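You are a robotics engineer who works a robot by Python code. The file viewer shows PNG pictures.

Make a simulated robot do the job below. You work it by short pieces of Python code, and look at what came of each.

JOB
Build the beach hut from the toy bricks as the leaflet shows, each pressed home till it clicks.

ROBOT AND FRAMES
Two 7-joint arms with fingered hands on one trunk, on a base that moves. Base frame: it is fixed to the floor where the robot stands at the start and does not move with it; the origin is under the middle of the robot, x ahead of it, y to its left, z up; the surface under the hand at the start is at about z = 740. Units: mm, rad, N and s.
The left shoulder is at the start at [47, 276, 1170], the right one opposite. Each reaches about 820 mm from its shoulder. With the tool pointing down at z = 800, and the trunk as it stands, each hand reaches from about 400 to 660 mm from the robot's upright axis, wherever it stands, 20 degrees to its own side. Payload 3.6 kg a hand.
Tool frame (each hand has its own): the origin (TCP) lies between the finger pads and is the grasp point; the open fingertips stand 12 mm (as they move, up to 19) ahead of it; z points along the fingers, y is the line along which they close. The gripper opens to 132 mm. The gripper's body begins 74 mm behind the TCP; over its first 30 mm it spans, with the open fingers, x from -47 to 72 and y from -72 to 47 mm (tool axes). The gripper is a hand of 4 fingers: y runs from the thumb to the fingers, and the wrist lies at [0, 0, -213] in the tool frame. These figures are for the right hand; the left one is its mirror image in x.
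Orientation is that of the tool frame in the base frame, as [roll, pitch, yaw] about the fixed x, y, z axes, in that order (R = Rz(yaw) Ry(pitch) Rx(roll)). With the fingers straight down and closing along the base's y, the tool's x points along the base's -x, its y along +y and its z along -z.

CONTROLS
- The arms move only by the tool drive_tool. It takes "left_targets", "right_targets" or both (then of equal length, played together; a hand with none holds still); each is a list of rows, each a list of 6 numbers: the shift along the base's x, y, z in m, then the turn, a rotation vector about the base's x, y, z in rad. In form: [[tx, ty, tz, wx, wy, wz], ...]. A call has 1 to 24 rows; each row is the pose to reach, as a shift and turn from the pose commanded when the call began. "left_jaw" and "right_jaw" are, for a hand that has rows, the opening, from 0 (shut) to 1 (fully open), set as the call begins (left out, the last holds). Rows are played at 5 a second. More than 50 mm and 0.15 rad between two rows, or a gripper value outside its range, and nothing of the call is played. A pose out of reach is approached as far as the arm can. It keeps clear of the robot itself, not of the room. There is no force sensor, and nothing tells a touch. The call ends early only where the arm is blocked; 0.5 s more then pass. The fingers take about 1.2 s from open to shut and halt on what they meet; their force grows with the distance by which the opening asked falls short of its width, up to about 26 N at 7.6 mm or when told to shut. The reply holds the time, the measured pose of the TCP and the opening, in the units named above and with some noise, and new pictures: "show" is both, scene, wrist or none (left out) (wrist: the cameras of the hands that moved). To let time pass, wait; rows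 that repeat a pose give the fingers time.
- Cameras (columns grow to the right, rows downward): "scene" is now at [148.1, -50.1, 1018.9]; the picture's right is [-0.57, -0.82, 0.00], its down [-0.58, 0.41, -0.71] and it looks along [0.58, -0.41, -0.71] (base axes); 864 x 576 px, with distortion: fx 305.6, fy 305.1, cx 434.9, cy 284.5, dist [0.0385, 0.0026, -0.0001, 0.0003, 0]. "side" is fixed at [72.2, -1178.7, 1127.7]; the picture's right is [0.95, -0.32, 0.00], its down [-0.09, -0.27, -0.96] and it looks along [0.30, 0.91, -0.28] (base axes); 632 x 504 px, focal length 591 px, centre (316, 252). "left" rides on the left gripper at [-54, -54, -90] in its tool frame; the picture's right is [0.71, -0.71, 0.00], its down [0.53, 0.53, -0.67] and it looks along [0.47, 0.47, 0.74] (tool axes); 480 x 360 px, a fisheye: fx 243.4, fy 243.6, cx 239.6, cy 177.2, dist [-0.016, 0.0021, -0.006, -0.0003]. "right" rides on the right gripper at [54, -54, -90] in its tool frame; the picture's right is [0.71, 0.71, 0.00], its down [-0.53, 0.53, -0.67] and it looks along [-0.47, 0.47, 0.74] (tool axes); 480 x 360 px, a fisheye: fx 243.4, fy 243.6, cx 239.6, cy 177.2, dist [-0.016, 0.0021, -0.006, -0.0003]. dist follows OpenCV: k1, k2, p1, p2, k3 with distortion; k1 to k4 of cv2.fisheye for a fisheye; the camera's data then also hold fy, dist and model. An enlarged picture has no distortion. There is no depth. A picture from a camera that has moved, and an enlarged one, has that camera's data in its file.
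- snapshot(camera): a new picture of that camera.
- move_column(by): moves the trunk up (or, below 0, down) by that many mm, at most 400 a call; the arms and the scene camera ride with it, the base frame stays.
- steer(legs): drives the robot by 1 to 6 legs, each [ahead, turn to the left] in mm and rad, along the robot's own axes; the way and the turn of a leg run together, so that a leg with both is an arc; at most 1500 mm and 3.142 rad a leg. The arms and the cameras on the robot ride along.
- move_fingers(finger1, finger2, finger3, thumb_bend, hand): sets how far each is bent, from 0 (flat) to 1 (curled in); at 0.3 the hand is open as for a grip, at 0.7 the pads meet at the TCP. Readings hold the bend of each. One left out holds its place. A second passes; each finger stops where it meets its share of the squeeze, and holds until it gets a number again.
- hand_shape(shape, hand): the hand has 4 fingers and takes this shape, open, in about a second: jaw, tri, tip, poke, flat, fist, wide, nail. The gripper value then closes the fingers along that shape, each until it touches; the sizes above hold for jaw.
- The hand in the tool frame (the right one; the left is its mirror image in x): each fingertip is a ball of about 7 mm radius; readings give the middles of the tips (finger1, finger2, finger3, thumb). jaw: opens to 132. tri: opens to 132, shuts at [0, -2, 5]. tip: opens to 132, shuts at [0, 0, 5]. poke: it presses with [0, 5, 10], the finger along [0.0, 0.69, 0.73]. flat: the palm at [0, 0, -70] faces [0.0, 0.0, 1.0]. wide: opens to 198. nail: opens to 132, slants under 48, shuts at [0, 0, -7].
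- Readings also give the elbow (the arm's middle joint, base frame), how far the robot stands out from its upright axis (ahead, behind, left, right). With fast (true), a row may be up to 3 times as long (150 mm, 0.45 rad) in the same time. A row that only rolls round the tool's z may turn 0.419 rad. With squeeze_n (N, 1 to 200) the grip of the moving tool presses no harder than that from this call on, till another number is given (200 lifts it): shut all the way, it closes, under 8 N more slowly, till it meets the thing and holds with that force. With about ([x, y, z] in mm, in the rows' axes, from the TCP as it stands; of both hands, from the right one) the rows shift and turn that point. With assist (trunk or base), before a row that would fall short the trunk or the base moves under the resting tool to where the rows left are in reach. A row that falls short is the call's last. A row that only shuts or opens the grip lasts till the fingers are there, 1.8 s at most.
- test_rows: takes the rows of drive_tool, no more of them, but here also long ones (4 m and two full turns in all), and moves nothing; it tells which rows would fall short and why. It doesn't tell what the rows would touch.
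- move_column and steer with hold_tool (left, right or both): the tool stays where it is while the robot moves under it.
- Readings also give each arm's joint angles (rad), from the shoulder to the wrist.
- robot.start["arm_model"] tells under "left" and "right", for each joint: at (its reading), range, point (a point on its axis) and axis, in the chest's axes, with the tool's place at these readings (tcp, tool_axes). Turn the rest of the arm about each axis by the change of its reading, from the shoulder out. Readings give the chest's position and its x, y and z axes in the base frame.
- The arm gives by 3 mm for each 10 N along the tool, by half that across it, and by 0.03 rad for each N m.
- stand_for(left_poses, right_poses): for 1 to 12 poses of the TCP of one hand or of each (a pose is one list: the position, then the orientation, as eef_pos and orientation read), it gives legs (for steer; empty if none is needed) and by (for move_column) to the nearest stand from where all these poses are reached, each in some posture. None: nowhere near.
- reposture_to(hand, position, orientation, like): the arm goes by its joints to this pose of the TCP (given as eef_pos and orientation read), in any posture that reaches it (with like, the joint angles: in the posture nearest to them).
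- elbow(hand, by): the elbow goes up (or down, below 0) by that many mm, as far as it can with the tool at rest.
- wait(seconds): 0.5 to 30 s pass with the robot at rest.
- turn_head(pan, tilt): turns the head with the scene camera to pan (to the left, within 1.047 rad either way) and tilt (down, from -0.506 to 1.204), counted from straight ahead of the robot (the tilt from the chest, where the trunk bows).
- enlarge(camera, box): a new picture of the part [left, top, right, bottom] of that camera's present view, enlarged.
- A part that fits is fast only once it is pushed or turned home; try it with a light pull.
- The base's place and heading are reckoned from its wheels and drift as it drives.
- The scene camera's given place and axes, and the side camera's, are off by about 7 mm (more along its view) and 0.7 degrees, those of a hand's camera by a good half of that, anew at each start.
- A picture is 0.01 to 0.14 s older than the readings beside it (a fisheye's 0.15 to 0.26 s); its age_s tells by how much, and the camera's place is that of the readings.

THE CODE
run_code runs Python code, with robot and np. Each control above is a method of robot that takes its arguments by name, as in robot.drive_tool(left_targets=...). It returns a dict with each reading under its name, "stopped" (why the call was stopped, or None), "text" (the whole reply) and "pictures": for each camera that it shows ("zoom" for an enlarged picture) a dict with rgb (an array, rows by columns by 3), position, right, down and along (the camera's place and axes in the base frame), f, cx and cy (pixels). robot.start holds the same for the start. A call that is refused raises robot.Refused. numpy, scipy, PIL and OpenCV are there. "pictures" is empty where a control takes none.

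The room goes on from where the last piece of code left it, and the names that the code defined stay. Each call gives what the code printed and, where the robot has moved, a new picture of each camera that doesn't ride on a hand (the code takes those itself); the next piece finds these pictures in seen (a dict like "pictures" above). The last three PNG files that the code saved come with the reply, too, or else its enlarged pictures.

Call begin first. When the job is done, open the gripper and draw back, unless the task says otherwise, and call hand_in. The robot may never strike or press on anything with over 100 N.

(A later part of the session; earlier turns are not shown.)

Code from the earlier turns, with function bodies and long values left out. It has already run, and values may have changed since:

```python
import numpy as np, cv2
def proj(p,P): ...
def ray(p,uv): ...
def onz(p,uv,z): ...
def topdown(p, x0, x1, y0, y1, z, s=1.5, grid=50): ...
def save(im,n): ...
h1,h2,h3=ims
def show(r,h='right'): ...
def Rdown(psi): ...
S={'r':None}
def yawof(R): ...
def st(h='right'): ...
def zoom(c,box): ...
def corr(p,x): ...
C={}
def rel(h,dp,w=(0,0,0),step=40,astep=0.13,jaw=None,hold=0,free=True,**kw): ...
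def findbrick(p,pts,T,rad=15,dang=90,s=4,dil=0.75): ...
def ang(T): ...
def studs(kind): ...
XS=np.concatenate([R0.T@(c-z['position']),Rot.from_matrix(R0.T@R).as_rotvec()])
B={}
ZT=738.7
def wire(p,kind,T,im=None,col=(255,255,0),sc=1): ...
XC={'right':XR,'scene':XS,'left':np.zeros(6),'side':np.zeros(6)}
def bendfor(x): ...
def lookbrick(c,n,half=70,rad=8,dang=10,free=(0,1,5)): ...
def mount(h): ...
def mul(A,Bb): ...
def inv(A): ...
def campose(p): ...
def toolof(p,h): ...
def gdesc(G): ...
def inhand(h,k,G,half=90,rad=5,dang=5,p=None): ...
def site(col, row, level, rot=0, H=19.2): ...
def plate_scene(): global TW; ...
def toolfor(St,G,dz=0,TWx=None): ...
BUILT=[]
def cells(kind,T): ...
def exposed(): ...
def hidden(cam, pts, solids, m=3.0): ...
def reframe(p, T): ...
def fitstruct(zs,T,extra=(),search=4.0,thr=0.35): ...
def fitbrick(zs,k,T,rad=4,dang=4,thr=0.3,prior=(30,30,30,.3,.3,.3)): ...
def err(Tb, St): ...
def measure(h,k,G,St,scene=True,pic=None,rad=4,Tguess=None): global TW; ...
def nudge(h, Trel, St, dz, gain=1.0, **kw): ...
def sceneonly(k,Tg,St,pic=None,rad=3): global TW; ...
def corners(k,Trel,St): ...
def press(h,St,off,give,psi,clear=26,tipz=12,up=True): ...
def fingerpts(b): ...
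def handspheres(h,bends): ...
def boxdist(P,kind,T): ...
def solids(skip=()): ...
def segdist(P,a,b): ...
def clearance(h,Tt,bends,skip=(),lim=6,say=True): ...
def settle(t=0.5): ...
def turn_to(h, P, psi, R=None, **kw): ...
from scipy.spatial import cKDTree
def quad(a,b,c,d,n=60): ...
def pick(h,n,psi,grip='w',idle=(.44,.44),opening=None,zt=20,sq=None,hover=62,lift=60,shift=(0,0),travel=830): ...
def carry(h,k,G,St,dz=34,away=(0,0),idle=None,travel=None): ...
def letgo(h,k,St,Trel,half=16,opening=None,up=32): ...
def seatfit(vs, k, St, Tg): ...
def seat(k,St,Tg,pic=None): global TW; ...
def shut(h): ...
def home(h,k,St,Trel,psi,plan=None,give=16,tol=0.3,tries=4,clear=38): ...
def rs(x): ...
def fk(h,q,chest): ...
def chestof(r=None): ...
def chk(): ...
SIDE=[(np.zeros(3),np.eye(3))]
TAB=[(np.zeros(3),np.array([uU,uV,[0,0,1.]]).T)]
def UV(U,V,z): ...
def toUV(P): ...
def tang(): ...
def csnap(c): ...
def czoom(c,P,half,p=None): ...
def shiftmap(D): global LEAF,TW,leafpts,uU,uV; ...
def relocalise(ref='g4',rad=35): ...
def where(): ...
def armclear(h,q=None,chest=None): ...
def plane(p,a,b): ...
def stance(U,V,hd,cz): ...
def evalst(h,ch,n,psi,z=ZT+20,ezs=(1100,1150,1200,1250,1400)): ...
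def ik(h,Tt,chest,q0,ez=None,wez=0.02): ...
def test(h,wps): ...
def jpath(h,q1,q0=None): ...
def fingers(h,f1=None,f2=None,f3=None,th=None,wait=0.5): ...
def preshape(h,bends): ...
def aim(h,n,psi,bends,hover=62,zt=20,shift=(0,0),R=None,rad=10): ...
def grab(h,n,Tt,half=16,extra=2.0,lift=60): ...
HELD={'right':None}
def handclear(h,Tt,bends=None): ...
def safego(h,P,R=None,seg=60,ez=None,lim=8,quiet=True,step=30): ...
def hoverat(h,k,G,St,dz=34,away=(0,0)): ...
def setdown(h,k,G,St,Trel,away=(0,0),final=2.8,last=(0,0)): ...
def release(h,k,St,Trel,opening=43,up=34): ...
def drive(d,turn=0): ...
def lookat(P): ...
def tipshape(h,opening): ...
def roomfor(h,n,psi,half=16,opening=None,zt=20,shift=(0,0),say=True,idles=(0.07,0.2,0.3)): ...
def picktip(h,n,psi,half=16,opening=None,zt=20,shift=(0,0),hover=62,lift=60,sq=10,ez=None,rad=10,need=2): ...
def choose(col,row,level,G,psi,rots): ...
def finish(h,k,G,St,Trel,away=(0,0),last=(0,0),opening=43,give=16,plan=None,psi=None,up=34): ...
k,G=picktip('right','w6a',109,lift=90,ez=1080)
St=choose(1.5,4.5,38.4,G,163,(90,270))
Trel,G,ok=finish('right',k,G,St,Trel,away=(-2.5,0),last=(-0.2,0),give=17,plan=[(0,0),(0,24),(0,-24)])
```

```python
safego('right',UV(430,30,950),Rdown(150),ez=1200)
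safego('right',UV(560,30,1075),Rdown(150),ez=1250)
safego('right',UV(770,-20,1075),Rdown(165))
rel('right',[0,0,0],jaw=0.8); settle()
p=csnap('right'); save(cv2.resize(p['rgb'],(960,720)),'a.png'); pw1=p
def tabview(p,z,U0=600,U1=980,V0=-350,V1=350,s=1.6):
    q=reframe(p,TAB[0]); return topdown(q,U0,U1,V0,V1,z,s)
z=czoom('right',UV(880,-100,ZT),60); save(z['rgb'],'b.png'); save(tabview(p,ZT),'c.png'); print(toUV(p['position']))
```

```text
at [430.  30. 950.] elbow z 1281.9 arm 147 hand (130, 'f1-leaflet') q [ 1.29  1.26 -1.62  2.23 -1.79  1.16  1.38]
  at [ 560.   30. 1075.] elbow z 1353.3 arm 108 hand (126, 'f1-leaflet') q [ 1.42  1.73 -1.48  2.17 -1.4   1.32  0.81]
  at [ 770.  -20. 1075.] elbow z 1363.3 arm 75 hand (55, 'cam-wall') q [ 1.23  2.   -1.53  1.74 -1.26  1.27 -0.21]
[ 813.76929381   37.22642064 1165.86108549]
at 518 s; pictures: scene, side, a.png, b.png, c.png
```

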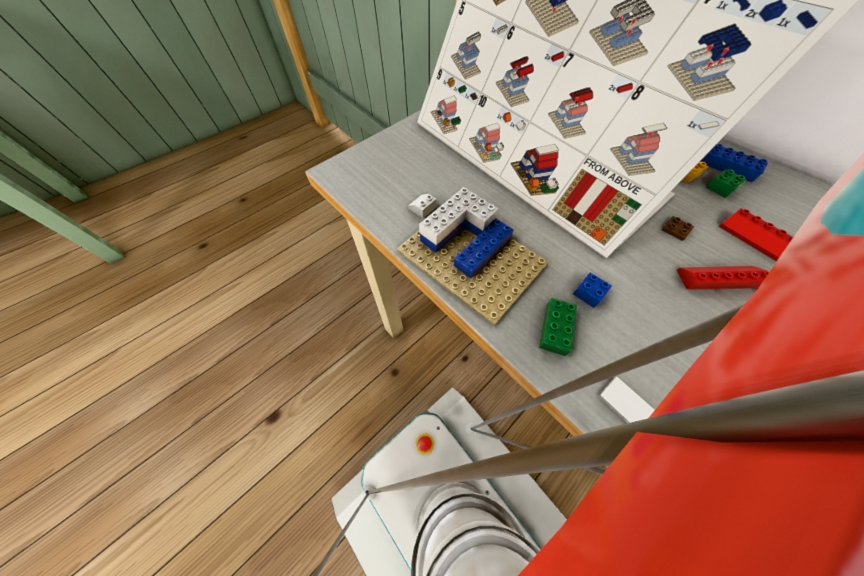

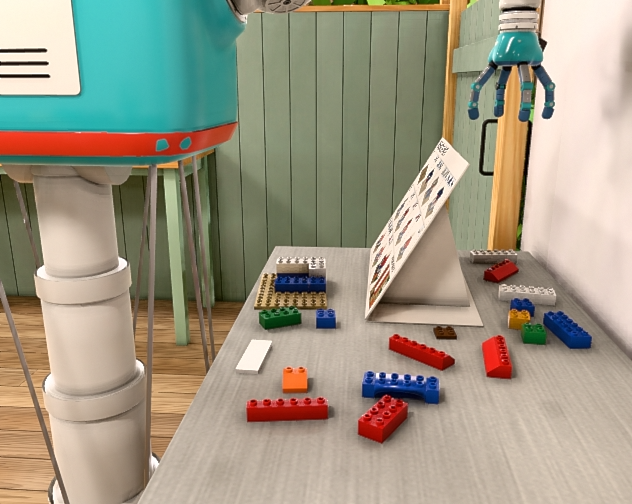

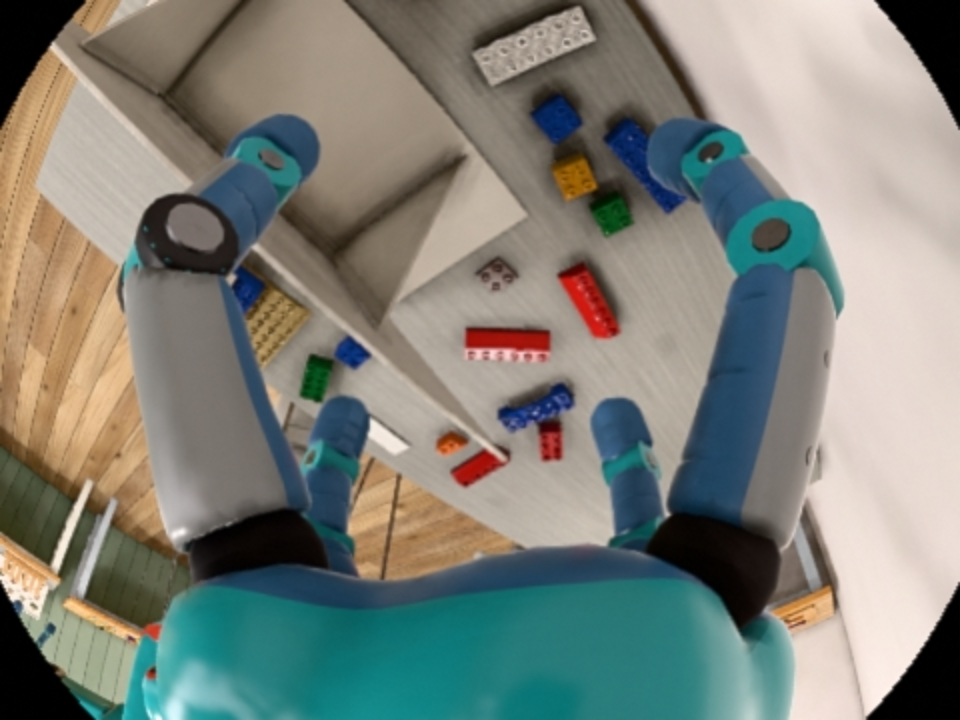

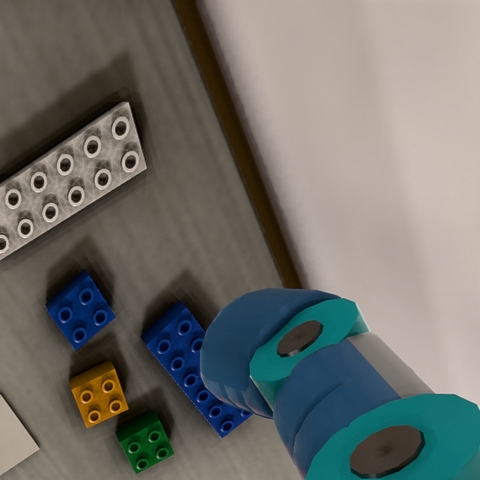

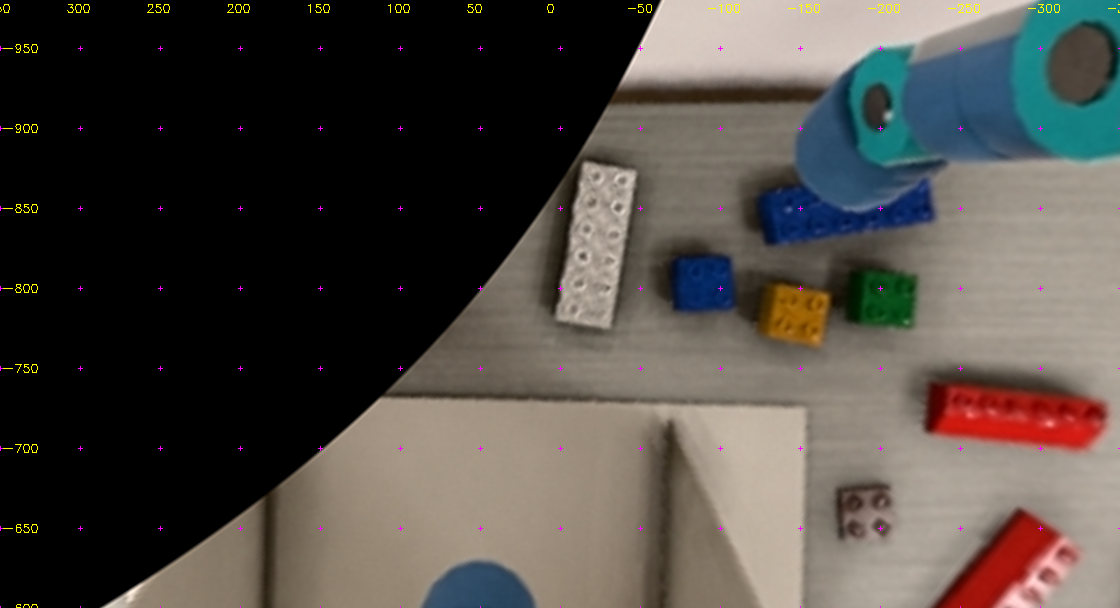

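```python
h2c=reframe(corr(h2,XS),inv(SIDE[0])); h1c=reframe(corr(h1,XS),inv(SIDE[0]))
zs=czoom('side',UV(930,330,950),90); save(zs['rgb'],'a.png')
save(cv2.resize(h2['rgb'][0:360,340:520],None,fx=2.5,fy=2.5,interpolation=cv2.INTER_CUBIC),'b.png')
sd=csnap('side')
for a,b in [((428,100),(530,100))]:
    n1,d1=plane(h2c,(427,60),(428,300)); n2,d2=plane(sd,(535,20),(521,240))
    for z_ in (800,1100): print(toUV(np.linalg.solve([n1,n2,[0,0,1]],[d1,d2,z_])).round(0))
for uv in [(193,0),(301,287)]: print('wall foot if on the floor',toUV(onz(z,np.array(uv,float),0)).round(0))
safego('right',UV(770,-20,1075),Rdown(100)); settle()
p=csnap('right'); save(cv2.resize(p['rgb'],(960,720)),'c.png'); pw2=p
```

```text
[919. 423. 800.]
[ 908.  420. 1100.]
wall foot if on the floor [1114.  -70.   -0.]
wall foot if on the floor [1118. -522.   -0.]
  at [ 770.  -20. 1075.] elbow z 1366.7 arm 71 hand (22, 'cam-wall') q [ 1.16  2.   -1.46  1.72 -1.25  1.27  0.9 ]
at 521 s; pictures: scene, side, a.png, b.png, c.png
```

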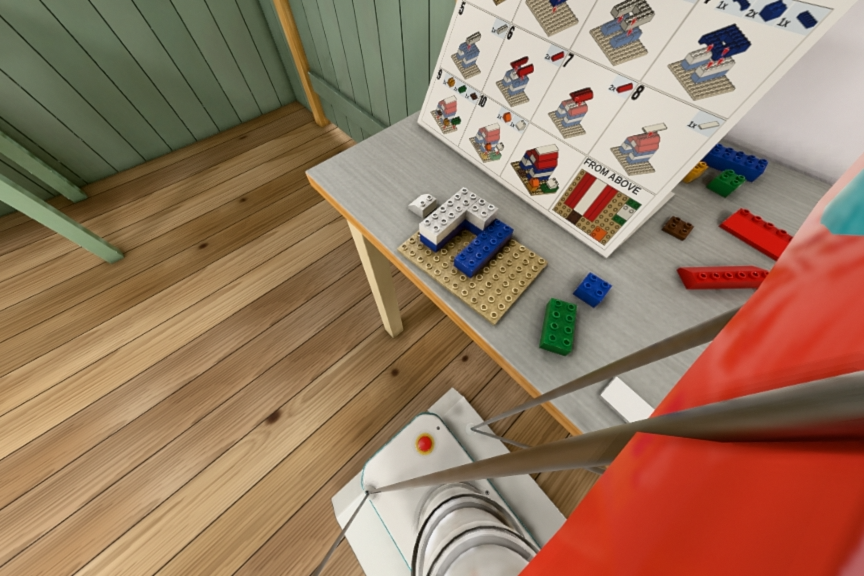

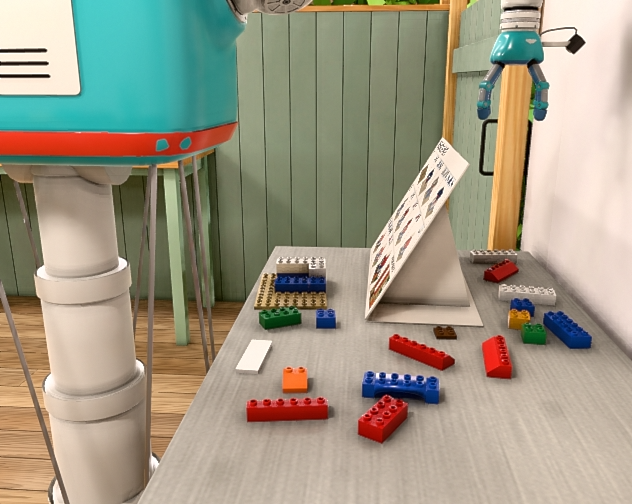

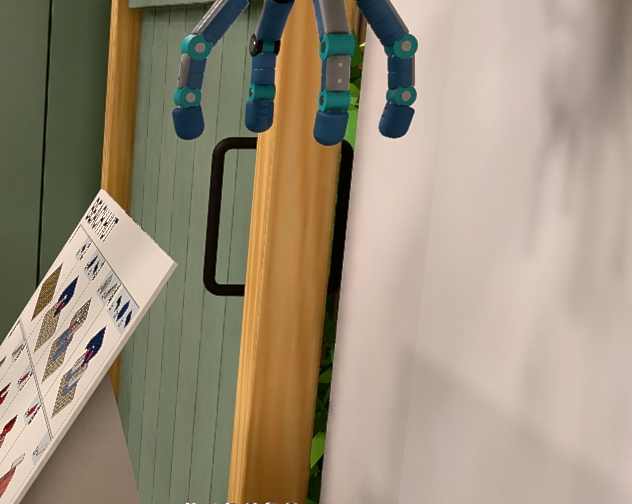

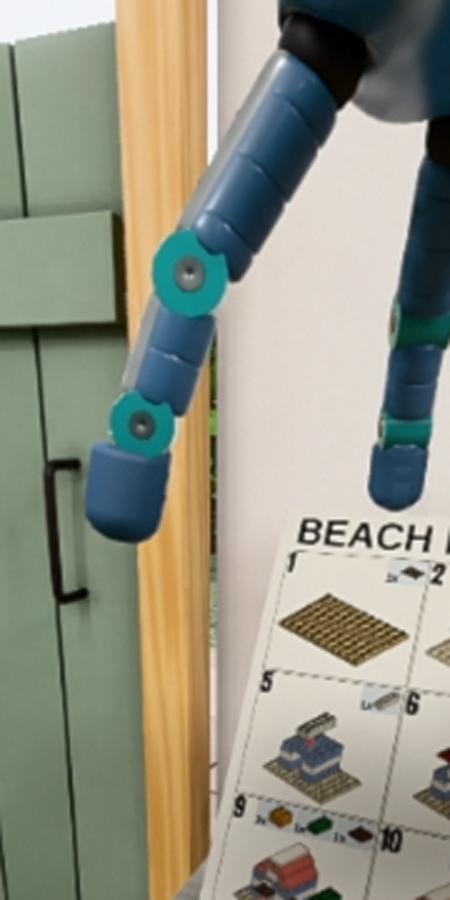

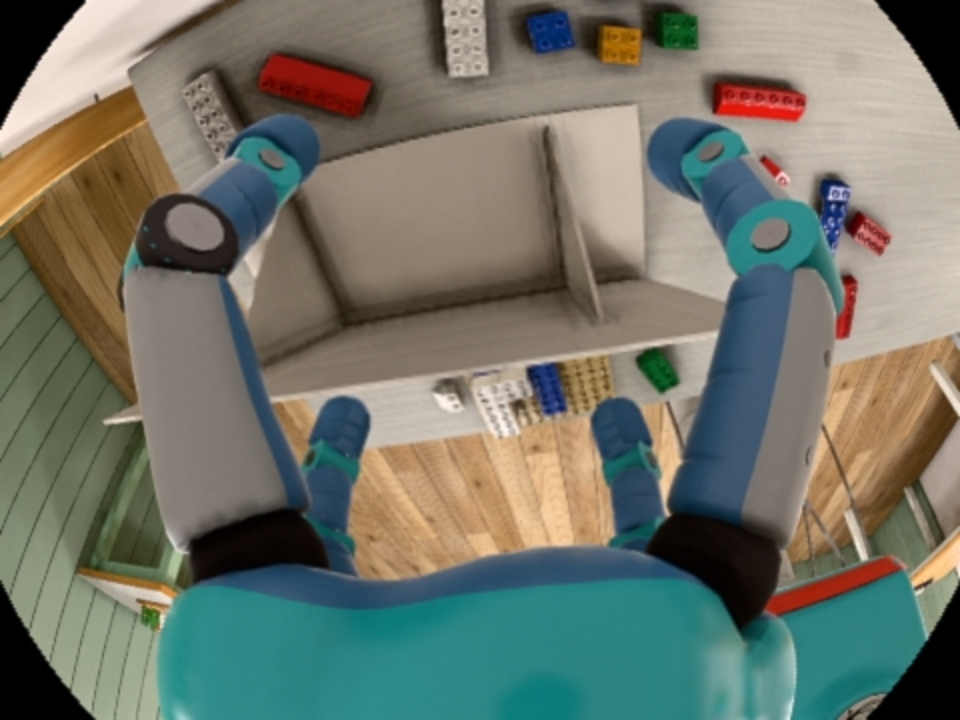

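```python
WALL=914.
TL,TR,BRc,BL=UV(697,272,1004),UV(686,-156,1003),UV(532,-150,740),UV(538,268,740)
leafpts=np.vstack([quad(TL,TR,BRc,BL,90),quad(UV(534,-153,742),UV(726,-153,742),UV(736,268,742),UV(538,268,742))]+[quad(UV(545,v,741),UV(722,v,741),UV(660,v,950),UV(660,v,950),45) for v in (-68,185)])
LEAF=cKDTree(leafpts)
sd=csnap('side'); im=zoom('side',[350,110,600,340]); im=reframe(corr(im,XC['side']),inv(SIDE[0])); pic=im['rgb'].copy()
for uv in proj(im,leafpts[::17]): cv2.circle(pic,(int(uv[0]),int(uv[1])),1,(255,0,255),-1)
save(pic,'a.png')
d=ray(sd,np.array([586,41.])); o=toUV(sd['position']); d=d@TAB[0][1]; print('camera tip',(o+d*(-42-o[1])/d[1]).round(0))
for n in ['w6b','b2b','y2','g2','b6b']:
    kk,T=B[n]; z=czoom('side',T[0],50,sd); T2,scv=findbrick(z,studs(kk),T,rad=12,dang=5); print(n,round(scv,2),(T2[0]-T[0]).round(1))
def simpath(h,wps,ch=None,q=None,ez=1400,bends=None):
    q=np.array(S['r'][h+'_joint angles'] if q is None else q); ch=ch or chestof()
    for P,R in wps:
        q,e,PP=ik(h,(np.array(P,float),R),ch,q,ez); c=armclear(h,q,ch)
        print('  ',toUV(P).round(0),'miss %.1f'%e,'elbow',toUV(PP[3]).round(0),q.round(2),'arm',min(min(v) for v in c.values()),'hand',handclear(h,(np.array(P,float),R),bends))
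T=B['w6b'][1]; a=ang(T); print(a)
for V0 in (-296,-200):
  for ez in (1400,1180):
    print(V0,ez); simpath('right',[([*T[0][:2],z_],Rdown(a+d_)) for z_,d_ in [(900,20),(830,0),(759,0)]],stance(135,V0,88,1247),ez=ez,bends=[.375,.56,.375,.56])
```

```text
camera tip [ 869.  -42. 1184.]
w6b 0.69 [0. 0. 0.]
b2b 0.63 [0. 0. 0.]
y2 0.72 [0. 0. 0.]
g2 0.72 [0. 0. 0.]
b6b 0.62 [0. 0. 0.]
-30.91490639003424
-296 1400
   [826. -18. 900.] miss 0.6 elbow [ 708. -176. 1326.] [ 1.52  1.6  -2.54  1.36 -0.78  0.67  2.42] arm 27 hand (17, 'f3-wall')
   [826. -18. 830.] miss 1.5 elbow [ 699. -133. 1278.] [ 1.28  1.41 -2.54  1.22 -0.42  0.53  2.55] arm 27 hand (17, 'f3-wall')
   [826. -18. 759.] miss 3.0 elbow [ 682. -108. 1211.] [ 1.06  1.21 -2.54  1.   -0.04  0.5   2.3 ] arm 29 hand (17, 'f3-wall')
-296 1180
   [826. -18. 900.] miss 0.0 elbow [ 724. -280. 1180.] [-0.08  1.36 -0.09  1.34 -1.73  1.35  2.69] arm 26 hand (17, 'f3-wall')
   [826. -18. 830.] miss 2.8 elbow [ 724. -241. 1193.] [ 0.19  1.43 -0.73  1.19 -1.47  1.01  2.97] arm 23 hand (17, 'f3-wall')
   [826. -18. 759.] miss 0.0 elbow [ 709. -181. 1180.] [ 0.58  1.34 -1.5   0.98 -1.06  0.72  2.81] arm 26 hand (17, 'f3-wall')
-200 1400
   [826. -18. 900.] miss 0.2 elbow [ 719. -168. 1336.] [ 1.54  1.89 -2.54  1.57 -1.06  0.64  2.48] arm 26 hand (17, 'f3-wall')
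   [826. -18. 830.] miss 0.9 elbow [ 718. -101. 1300.] [ 1.24  1.63 -2.54  1.45 -0.56  0.4   2.51] arm 27 hand (17, 'f3-wall')
   [826. -18. 759.] miss 2.1 elbow [ 709.  -62. 1236.] [ 0.99  1.4  -2.49  1.26 -0.01  0.33  2.1 ] arm 28 hand (17, 'f3-wall')
-200 1180
   [826. -18. 900.] miss 0.0 elbow [ 712. -275. 1180.] [-0.56  1.27  0.34  1.56 -1.78  1.36  2.64] arm 26 hand (17, 'f3-wall')
   [826. -18. 830.] miss 0.8 elbow [ 716. -251. 1173.] [-0.44  1.31 -0.    1.43 -1.73  1.12  2.97] arm 25 hand (17, 'f3-wall')
   [826. -18. 759.] miss 0.0 elbow [ 724. -191. 1180.] [-0.08  1.42 -0.73  1.24 -1.44  0.75  2.92] arm 26 hand (17, 'f3-wall')
at 521 s; pictures: a.png
```

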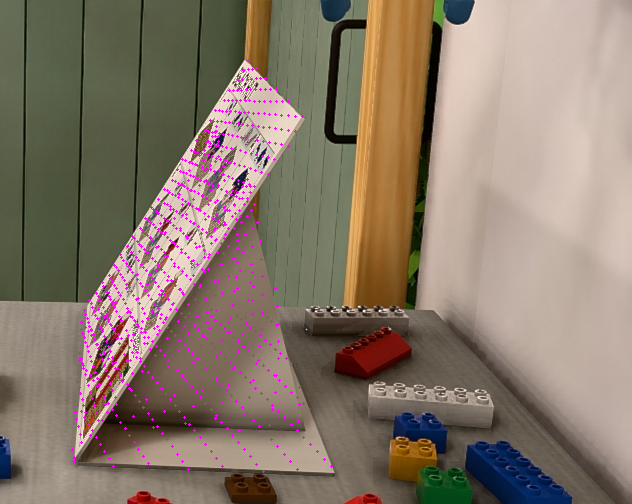

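```python
bends=[.375,.56,.375,.56]
preshape('right',bends)
safego('right',UV(800,-18,1075),Rdown(50)); safego('right',UV(810,-18,1075),Rdown(5))
test('right',[(UV(815,-18,950),Rdown(0)),([*T[0][:2],880],Rdown(-10)),([*T[0][:2],800],Rdown(a)),([*T[0][:2],759],Rdown(a))])
safego('right',UV(815,-18,950),Rdown(0),seg=45,quiet=False)
safego('right',[*T[0][:2],880],Rdown(-10),seg=40,quiet=False)
```

```text
at [ 800.  -18. 1075.] elbow z 1362.6 arm 52 hand (32, 'cam-wall') q [ 1.1   1.97 -1.42  1.6  -1.22  1.28  1.68]
  at [ 810.  -18. 1075.] elbow z 1358.3 arm 41 hand (38, 'f3-wall') q [ 1.05  1.96 -1.39  1.55 -1.21  1.28  2.43]
every row is in reach
right fingertips at the last pose, as now bent (base frame): [[716.0, -294.0, 754.0], [783.0, -300.0, 754.0], [820.0, -357.0, 754.0], [753.0, -351.0, 754.0]]
   [ 814.  -19. 1031.] elbow z 1351.7 [ 0.99  1.92 -1.44  1.55 -1.2   1.17  2.45] 39
   [813. -19. 991.] elbow z 1341.2 [ 0.92  1.86 -1.47  1.53 -1.21  1.06  2.48] 40
   [813. -20. 949.] elbow z 1321.3 [ 0.86  1.79 -1.5   1.49 -1.21  0.96  2.5 ] 38
  at [815. -18. 950.] elbow z 1321.3 arm 38 hand (31, 'f3-wall') q [ 0.86  1.79 -1.5   1.49 -1.21  0.96  2.5 ]
   [821. -18. 914.] elbow z 1300.3 [ 0.81  1.72 -1.52  1.41 -1.18  0.89  2.55] 31
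   [826. -17. 880.] elbow z 1277.0 [ 0.77  1.64 -1.54  1.32 -1.16  0.84  2.6 ] 27
  at [826. -18. 880.] elbow z 1277.0 arm 27 hand (17, 'f3-wall') q [ 0.77  1.64 -1.54  1.32 -1.16  0.84  2.6 ]
at 532 s; pictures: scene, side
```

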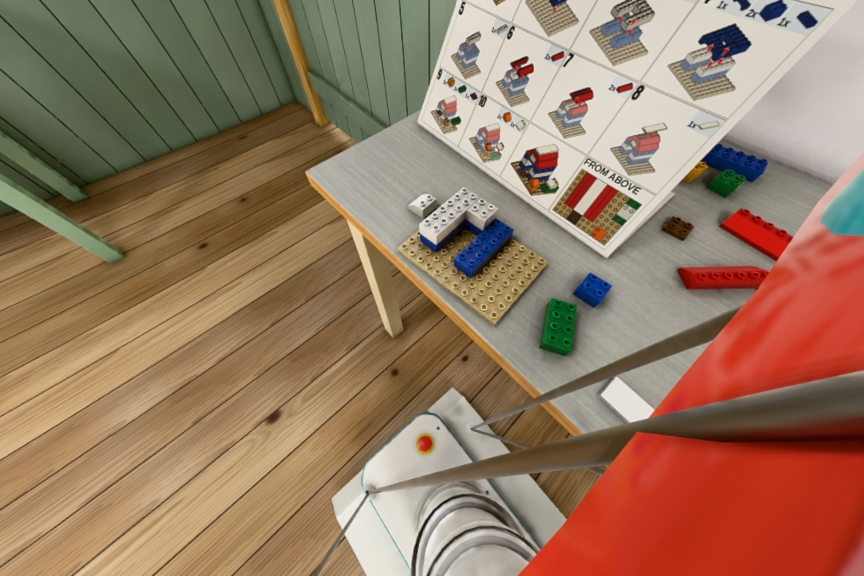

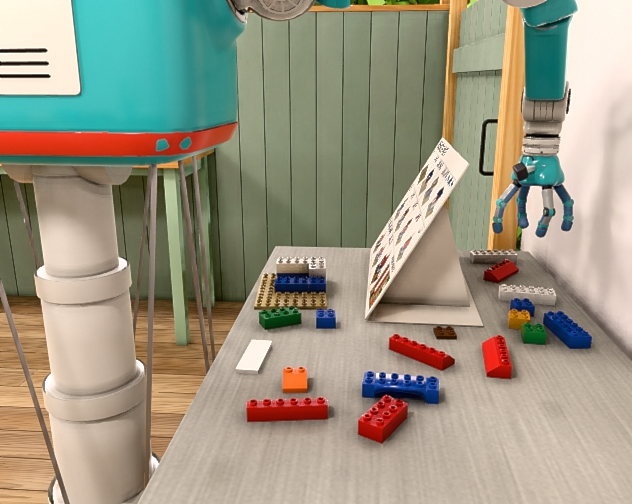

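```python
safego('right',[*T[0][:2],815],Rdown(a+6),seg=35,quiet=False)
Tt=aim('right','w6b',a,bends,hover=58); st()
k,G=grab('right','w6b',Tt,extra=3.3,lift=8); HELD['right']=(k,G); st(); print(armclear('right'))
```

```text
[824. -18. 846.] elbow z 1254.7 [ 0.73  1.56 -1.56  1.25 -1.13  0.79  2.7 ] 27
   [826. -19. 815.] elbow z 1232.8 [ 0.69  1.48 -1.57  1.16 -1.1   0.75  2.79] 26
  at [826. -18. 815.] elbow z 1232.8 arm 26 hand (16, 'f3-wall') q [ 0.69  1.48 -1.57  1.16 -1.1   0.75  2.79]
  at [826. -18. 797.] elbow z 1221.5 arm 27 hand (16, 'f3-wall') q [ 0.71  1.43 -1.64  1.11 -1.04  0.72  2.85]
w6b score 0.73 12 [ 766.93 -327.81  762.4 ] [  0.     0.   -30.88] err 0.16
  clearance {'th': (3.8, 'b2b')}
right t 536.0 p [ 767.6 -323.6  797.3] psi -30.7 z [-0.003  0.003 -1.   ] w 52.9 q [0.712, 1.429, -1.637, 1.107, -1.038, 0.716, 2.852] el [603.4, -442.7, 1221.5]
fingers 49.1 [0.37, 0.61, 0.37, 0.62] [[60.7, -0.2, 4.1], [0.0, 21.9, 6.4], [-61.1, -0.6, 4.5], [0.6, -20.3, 4.7]]
  in hand (array([-0.03,  0.66, -1.52]), 'tilt', array([ 1.47, -0.2 ]), 'yaw -179.85') 12 0.06
right t 542.0 p [ 767.2 -328.2  766.2] psi -30.7 z [-0.003  0.003 -1.   ] w 49.1 q [0.654, 1.346, -1.616, 0.998, -0.997, 0.695, 2.791] el [599.3, -434.5, 1194.1]
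{'upper': (135, 146), 'elbow': (108, 119), 'fore': (57, 32), 'wrist': (78, 25), 'hand': (92, 39)}
at 542 s; pictures: scene, side, pick.png
```

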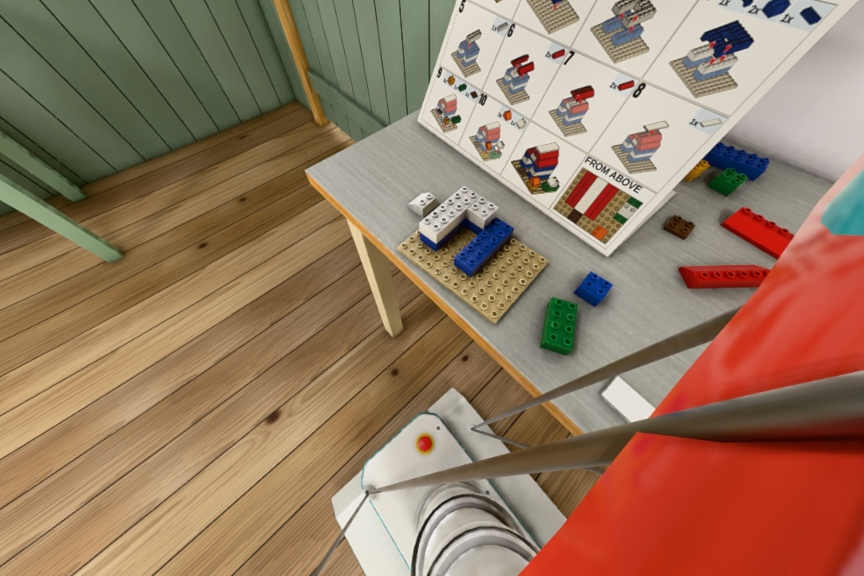

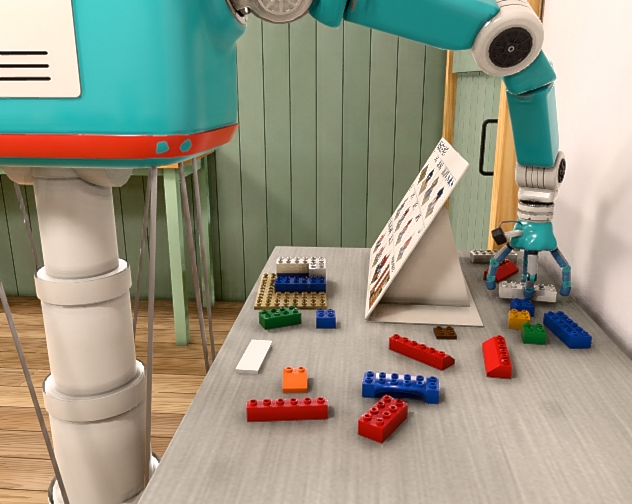

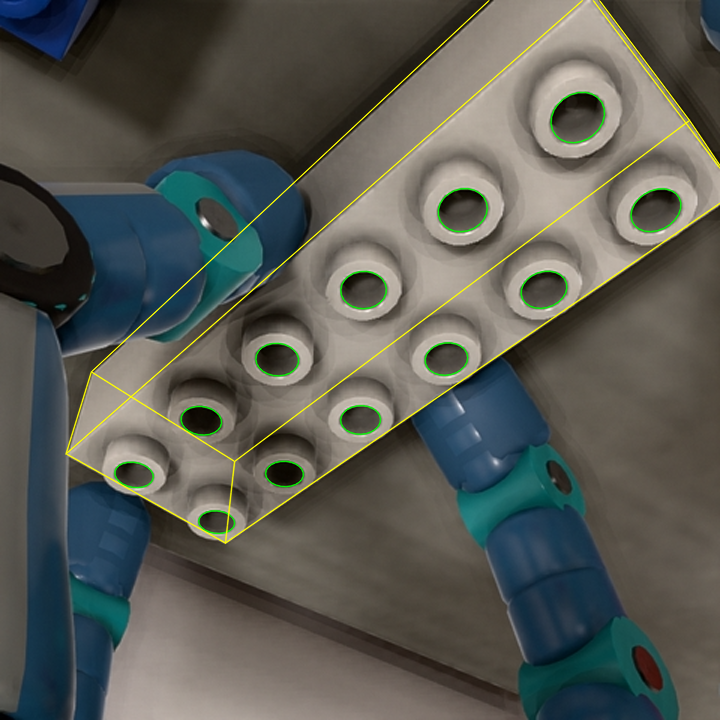

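```python
rel('right',[0,0,-5.5],step=3,free=False)
r=fingers('right',None,.585,None,.585); show(r)
rel('right',[0,0,-5],step=3); settle()
G,z,Tb,nn,e=inhand('right',k,(G[0]-[0,0,5],G[1])); print(gdesc(G))
for b in (0.61,0.625,0.64):
    r=fingers('right',None,b,None,b); show(r)
G,z,Tb,nn,e=inhand('right',k,G); print(gdesc(G))
rel('right',[0,0,10],step=4); r=settle(1.5); show(r)
G,z,Tb,nn,e=inhand('right',k,G); print(gdesc(G)); HELD['right']=(k,G)
```

```text
fingers 51.6 [0.37, 0.58, 0.37, 0.57] [[60.7, -0.2, 4.1], [0.5, 26.4, 5.3], [-61.1, -0.6, 4.5], [-0.3, -27.1, 5.4]]
(array([-0.52, -0.46, -5.38]), 'tilt', array([-0.1 , -0.21]), 'yaw -179.91')
fingers 49.8 [0.37, 0.61, 0.37, 0.6] [[60.7, -0.2, 4.1], [0.2, 21.5, 4.9], [-61.1, -0.6, 4.5], [0.1, -22.2, 4.8]]
fingers 49.5 [0.37, 0.62, 0.37, 0.61] [[60.7, -0.2, 4.1], [-0.6, 20.3, 5.3], [-61.1, -0.6, 4.5], [-0.6, -20.6, 4.7]]
fingers 47.7 [0.37, 0.58, 0.37, 0.65] [[60.7, -0.2, 4.1], [0.3, 23.2, 9.7], [-61.1, -0.6, 4.5], [0.4, -15.0, 6.1]]
(array([-0.53,  5.74, -4.37]), 'tilt', array([ 4.7 , -0.11]), 'yaw 179.97')
fingers 47.3 [0.37, 0.57, 0.37, 0.65] [[60.7, -0.2, 4.1], [0.2, 24.8, 8.2], [-61.1, -0.6, 4.5], [0.2, -14.0, 5.7]]
(array([-0.56,  7.27, -3.79]), 'tilt', array([ 7.53, -0.08]), 'yaw 180.00')
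at 553 s; pictures: scene, side, 1063_zoom.png, 1071_zoom.png, 1075_zoom.png
```

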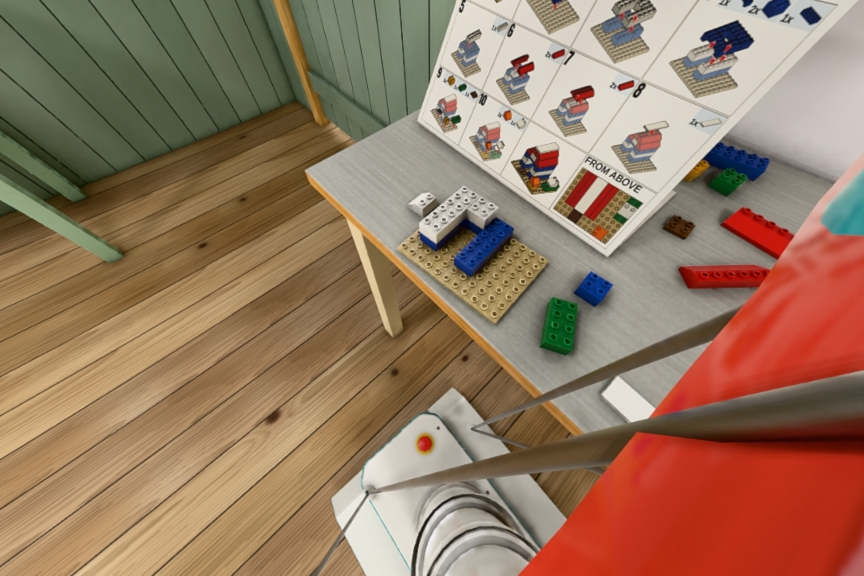

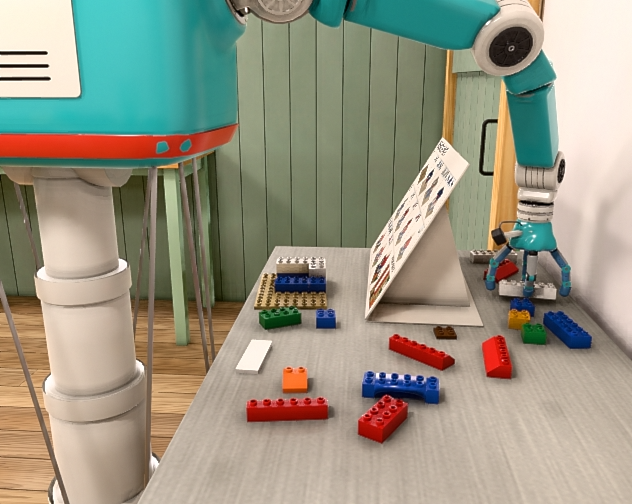

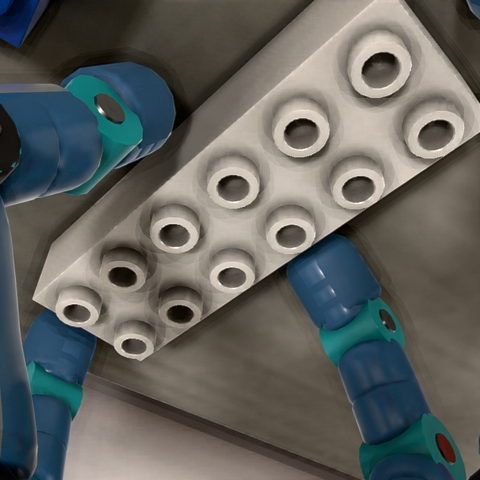

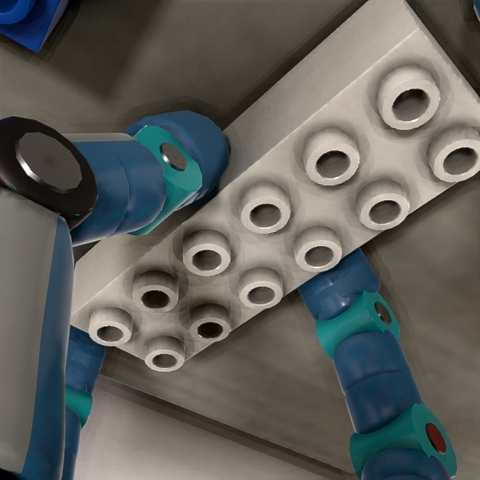

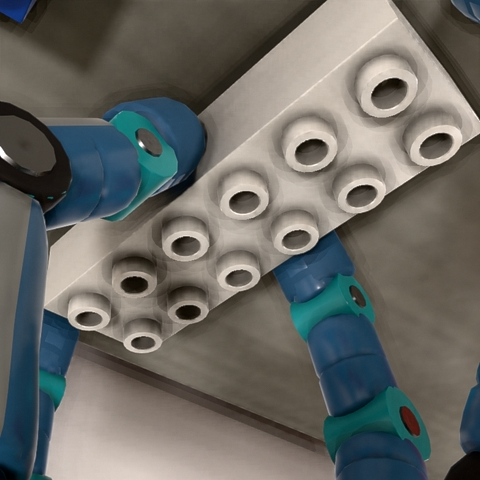

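```python
r=settle(2); G,z,Tb,nn,e=inhand('right',k,G); print(gdesc(G))
safego('right',C['right'][0]+[0,0,50],seg=25,step=12)
safego('right',UV(822,-18,880),Rdown(-10),seg=35,step=15)
G,z,Tb,nn,e=inhand('right',k,G); print(gdesc(G))
safego('right',UV(812,-18,960),Rdown(10),seg=40,step=20)
safego('right',UV(800,-18,1075),Rdown(30),seg=60,step=20)
safego('right',UV(600,20,1075),Rdown(100),step=25)
safego('right',UV(470,20,1000),Rdown(163),step=25)
safego('right',UV(420,0,880),step=25,ez=1200)
settle(); G,z,Tb,nn,e=inhand('right',k,G); print(gdesc(G)); HELD['right']=(k,G)
St=choose(5.5,4.5,38.4,G,163,(90,270))
Trel,G=hoverat('right',k,G,St,dz=36,away=(2.5,0))
```

```text
(array([-0.56,  7.29, -3.79]), 'tilt', array([ 7.51, -0.11]), 'yaw -179.99')
  at [826. -21. 816.] elbow z 1239.3 arm 25 hand (17, 'f3-wall') q [ 0.74  1.49 -1.64  1.18 -1.06  0.73  2.88]
  at [822. -18. 880.] elbow z 1281.3 arm 27 hand (17, 'f3-wall') q [ 0.81  1.65 -1.6   1.35 -1.16  0.83  2.62]
(array([-0.57,  7.39, -3.77]), 'tilt', array([ 7.5, -0.1]), 'yaw -180.00')
  at [812. -18. 960.] elbow z 1323.6 arm 34 hand (22, 'f3-wall') q [ 0.9   1.81 -1.51  1.5  -1.2   0.99  2.33]
  at [ 800.  -18. 1075.] elbow z 1363.6 arm 44 hand (41, 'f3-wall') q [ 1.02  1.97 -1.34  1.6  -1.21  1.28  2.03]
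  at [ 600.   20. 1075.] elbow z 1350.0 arm 103 hand (49, 'brick-leaflet') q [ 1.11  1.82 -1.18  2.13 -1.38  1.34  1.55]
  at [ 470.   20. 1000.] elbow z 1289.3 arm 113 hand (80, 'f1-leaflet') q [ 1.15  1.44 -1.32  2.3  -1.66  1.31  0.99]
  at [420.   0. 880.] elbow z 1201.3 arm 113 hand (107, 'f1-leaflet') q [ 0.94  1.15 -1.44  2.22 -2.05  1.24  1.22]
(array([-0.68,  7.46, -3.79]), 'tilt', array([ 7.76, -0.04]), 'yaw -179.99')
  at [412. -17. 880.] elbow z 1199.3 arm 113 hand (108, 'f1-leaflet') q [ 0.97  1.1  -1.46  2.16 -1.9   1.29  1.16]
  at [412. -17. 819.] elbow z 1162.3 arm 79 hand (82, 'f1-leaflet') q [ 0.88  1.01 -1.51  2.02 -2.01  1.21  1.13]
  off [ 1.61 -0.34 36.57] deg [ 0.21  0.05 -0.  ] | hand 40/0.06 scene 48/0.03 brick [12, 11] 0.05
  in hand (array([-0.65,  7.52, -3.76]), 'tilt', array([ 7.69, -0.03]), 'yaw 180.00')
fingers 47.3 [0.37, 0.57, 0.37, 0.65] [[60.7, -0.2, 4.1], [0.2, 24.8, 8.2], [-61.1, -0.6, 4.5], [0.2, -14.0, 5.7]]
  clearance {'f1': (9.4, 'built3'), 'th': (6.0, 'built4')}
at 577 s; pictures: scene, side, place.png
```

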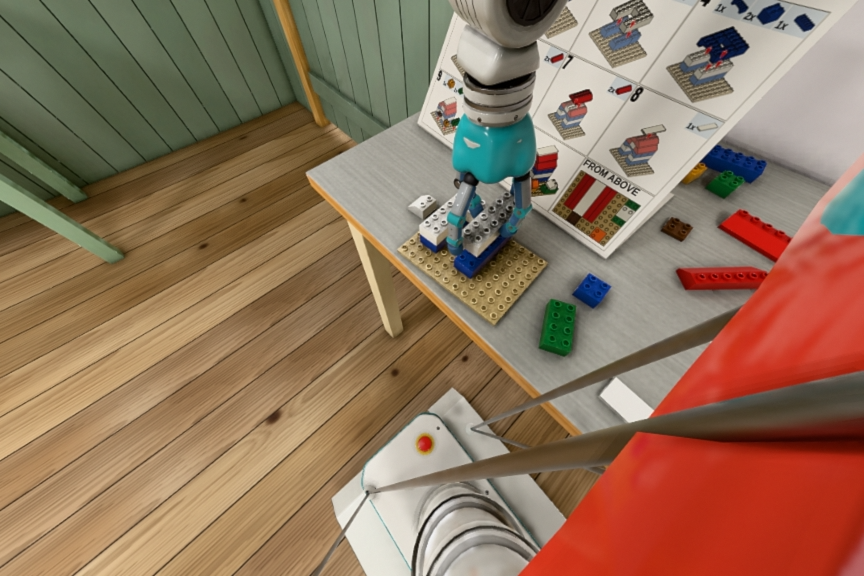

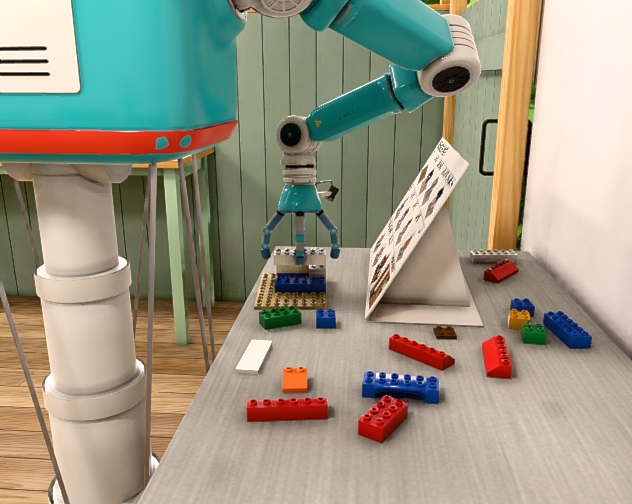

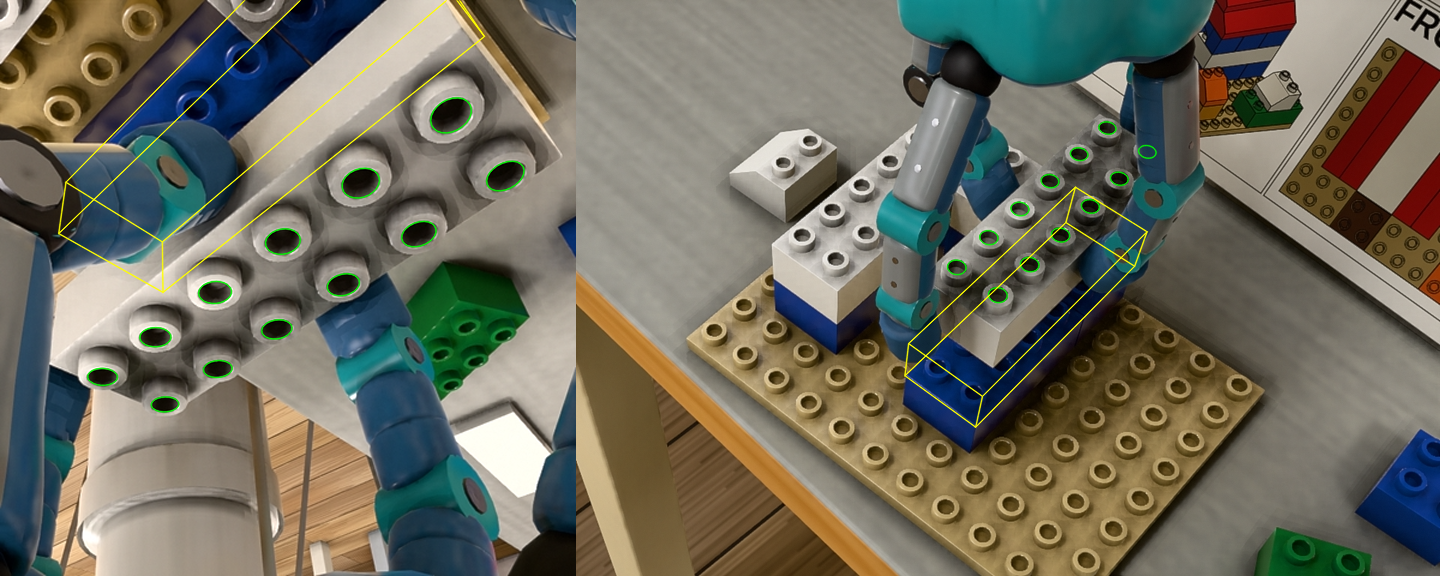

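```python
Trel,G,ok=setdown('right',k,G,St,Trel,away=(2.5,0),last=(0.2,0)); print(ok,gdesc(G))
if ok:
    r=fingers('right',None,.535,None,.615); show(r); HELD['right']=None
    rel('right',[0,0,34],step=8); settle()
    Trel,_=measure('right',k,None,St,Tguess=Trel,pic='place.png'); print('  corners',corners(k,Trel,St))
```

```text
off [ 2.96 -0.42  9.8 ] deg [ 0.33 -0.09 -0.02] | hand 19/0.05 scene 51/0.03 brick [12, 11] 0.05
  off [0.14 0.04 7.08] deg [-0.54  0.07  0.02] | hand 21/0.08 scene 55/0.03 brick [12, 11] 0.03
  off [0.03 0.01 3.75] deg [ 0.06  0.53 -0.01] | hand 28/0.05 scene 52/0.03 brick [12, 11] 0.03
True (array([-0.68,  8.14, -4.03]), 'tilt', array([ 8.25, -0.08]), 'yaw 179.95')
fingers 49.4 [0.37, 0.53, 0.37, 0.61] [[60.7, -0.2, 4.1], [0.1, 34.7, 6.1], [-61.1, -0.6, 4.5], [-0.7, -21.4, 4.9]]
  off [-0.    0.02  3.72] deg [0.08 0.57 0.01] | hand 56/0.04 scene 52/0.03 brick [12, 12] 0.03
  corners {'LB': 3.86, 'RB': 3.7, 'LF': 3.75, 'RF': 3.59}
at 585 s; pictures: scene, side, place.png
```

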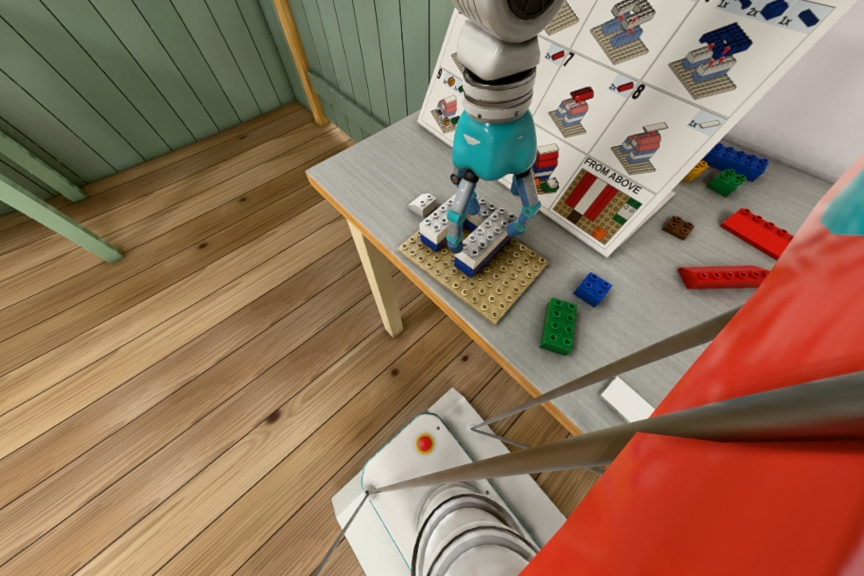

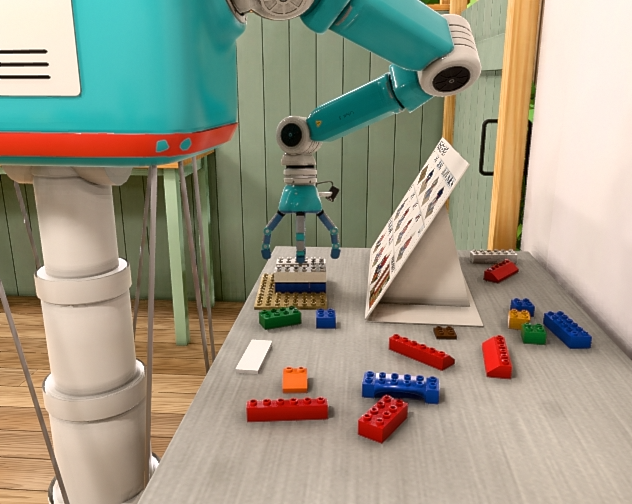

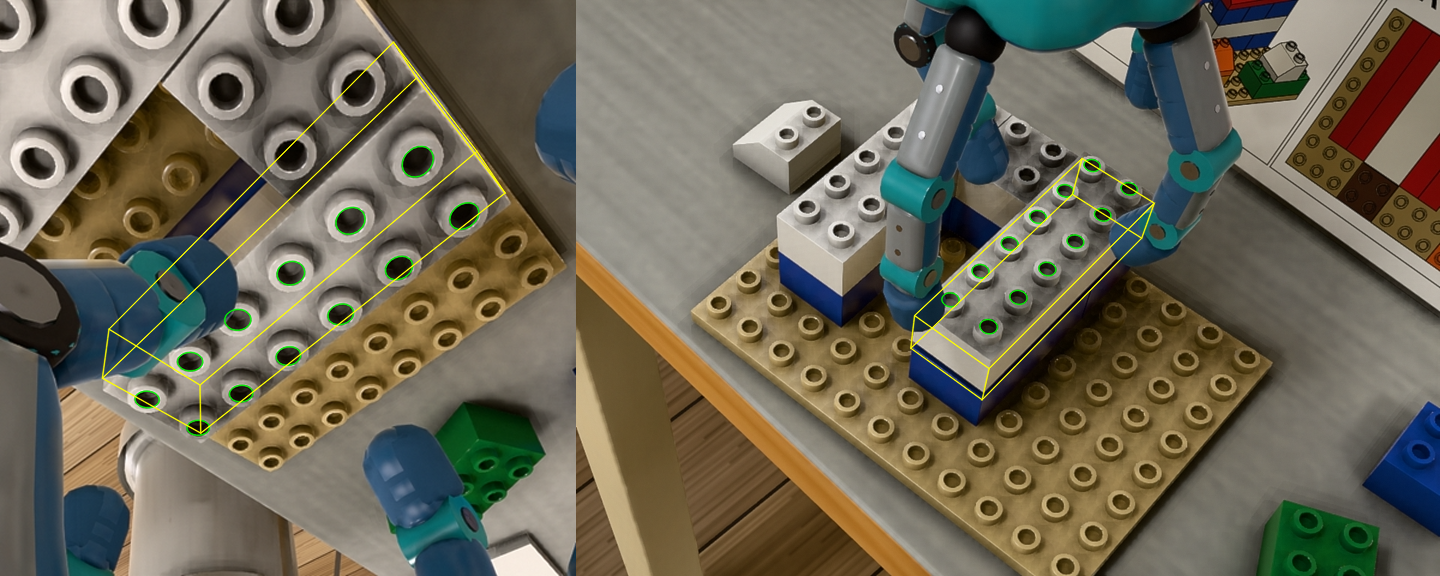

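```python
safego('right',C['right'][0]+[0,0,20],Rdown(163.5)); shut('right')
Trel,c=home('right',k,St,Trel,163.5,give=15.5,plan=[(1.5,0),(1.5,26),(1.5,-26)],tries=5)
if max(c.values())<0.35: BUILT.append((k,St)); print('built',len(BUILT))
```

```text
at [413. -15. 839.] elbow z 1173.6 arm 86 hand (84, 'f1-leaflet') q [ 0.87  1.09 -1.5   2.17 -2.17  1.2   1.25]
  press [1.5 0. ] give [ 1.  -0.4 15. ] tcp over studs 13.0
  press [ 1.5 26. ] give [-0.  -0.7 15.6] tcp over studs 13.6
  press [  1.5 -26. ] give [-0.7  1.7 13.6] tcp over studs 11.6
  corners {'LB': -0.06, 'RB': -0.04, 'LF': -0.07, 'RF': -0.05} | scene 52 brick [6] 0.05 plate [ 368.4 -166.2] -105.95
built 6
at 609 s; pictures: scene, side, seat.png
```

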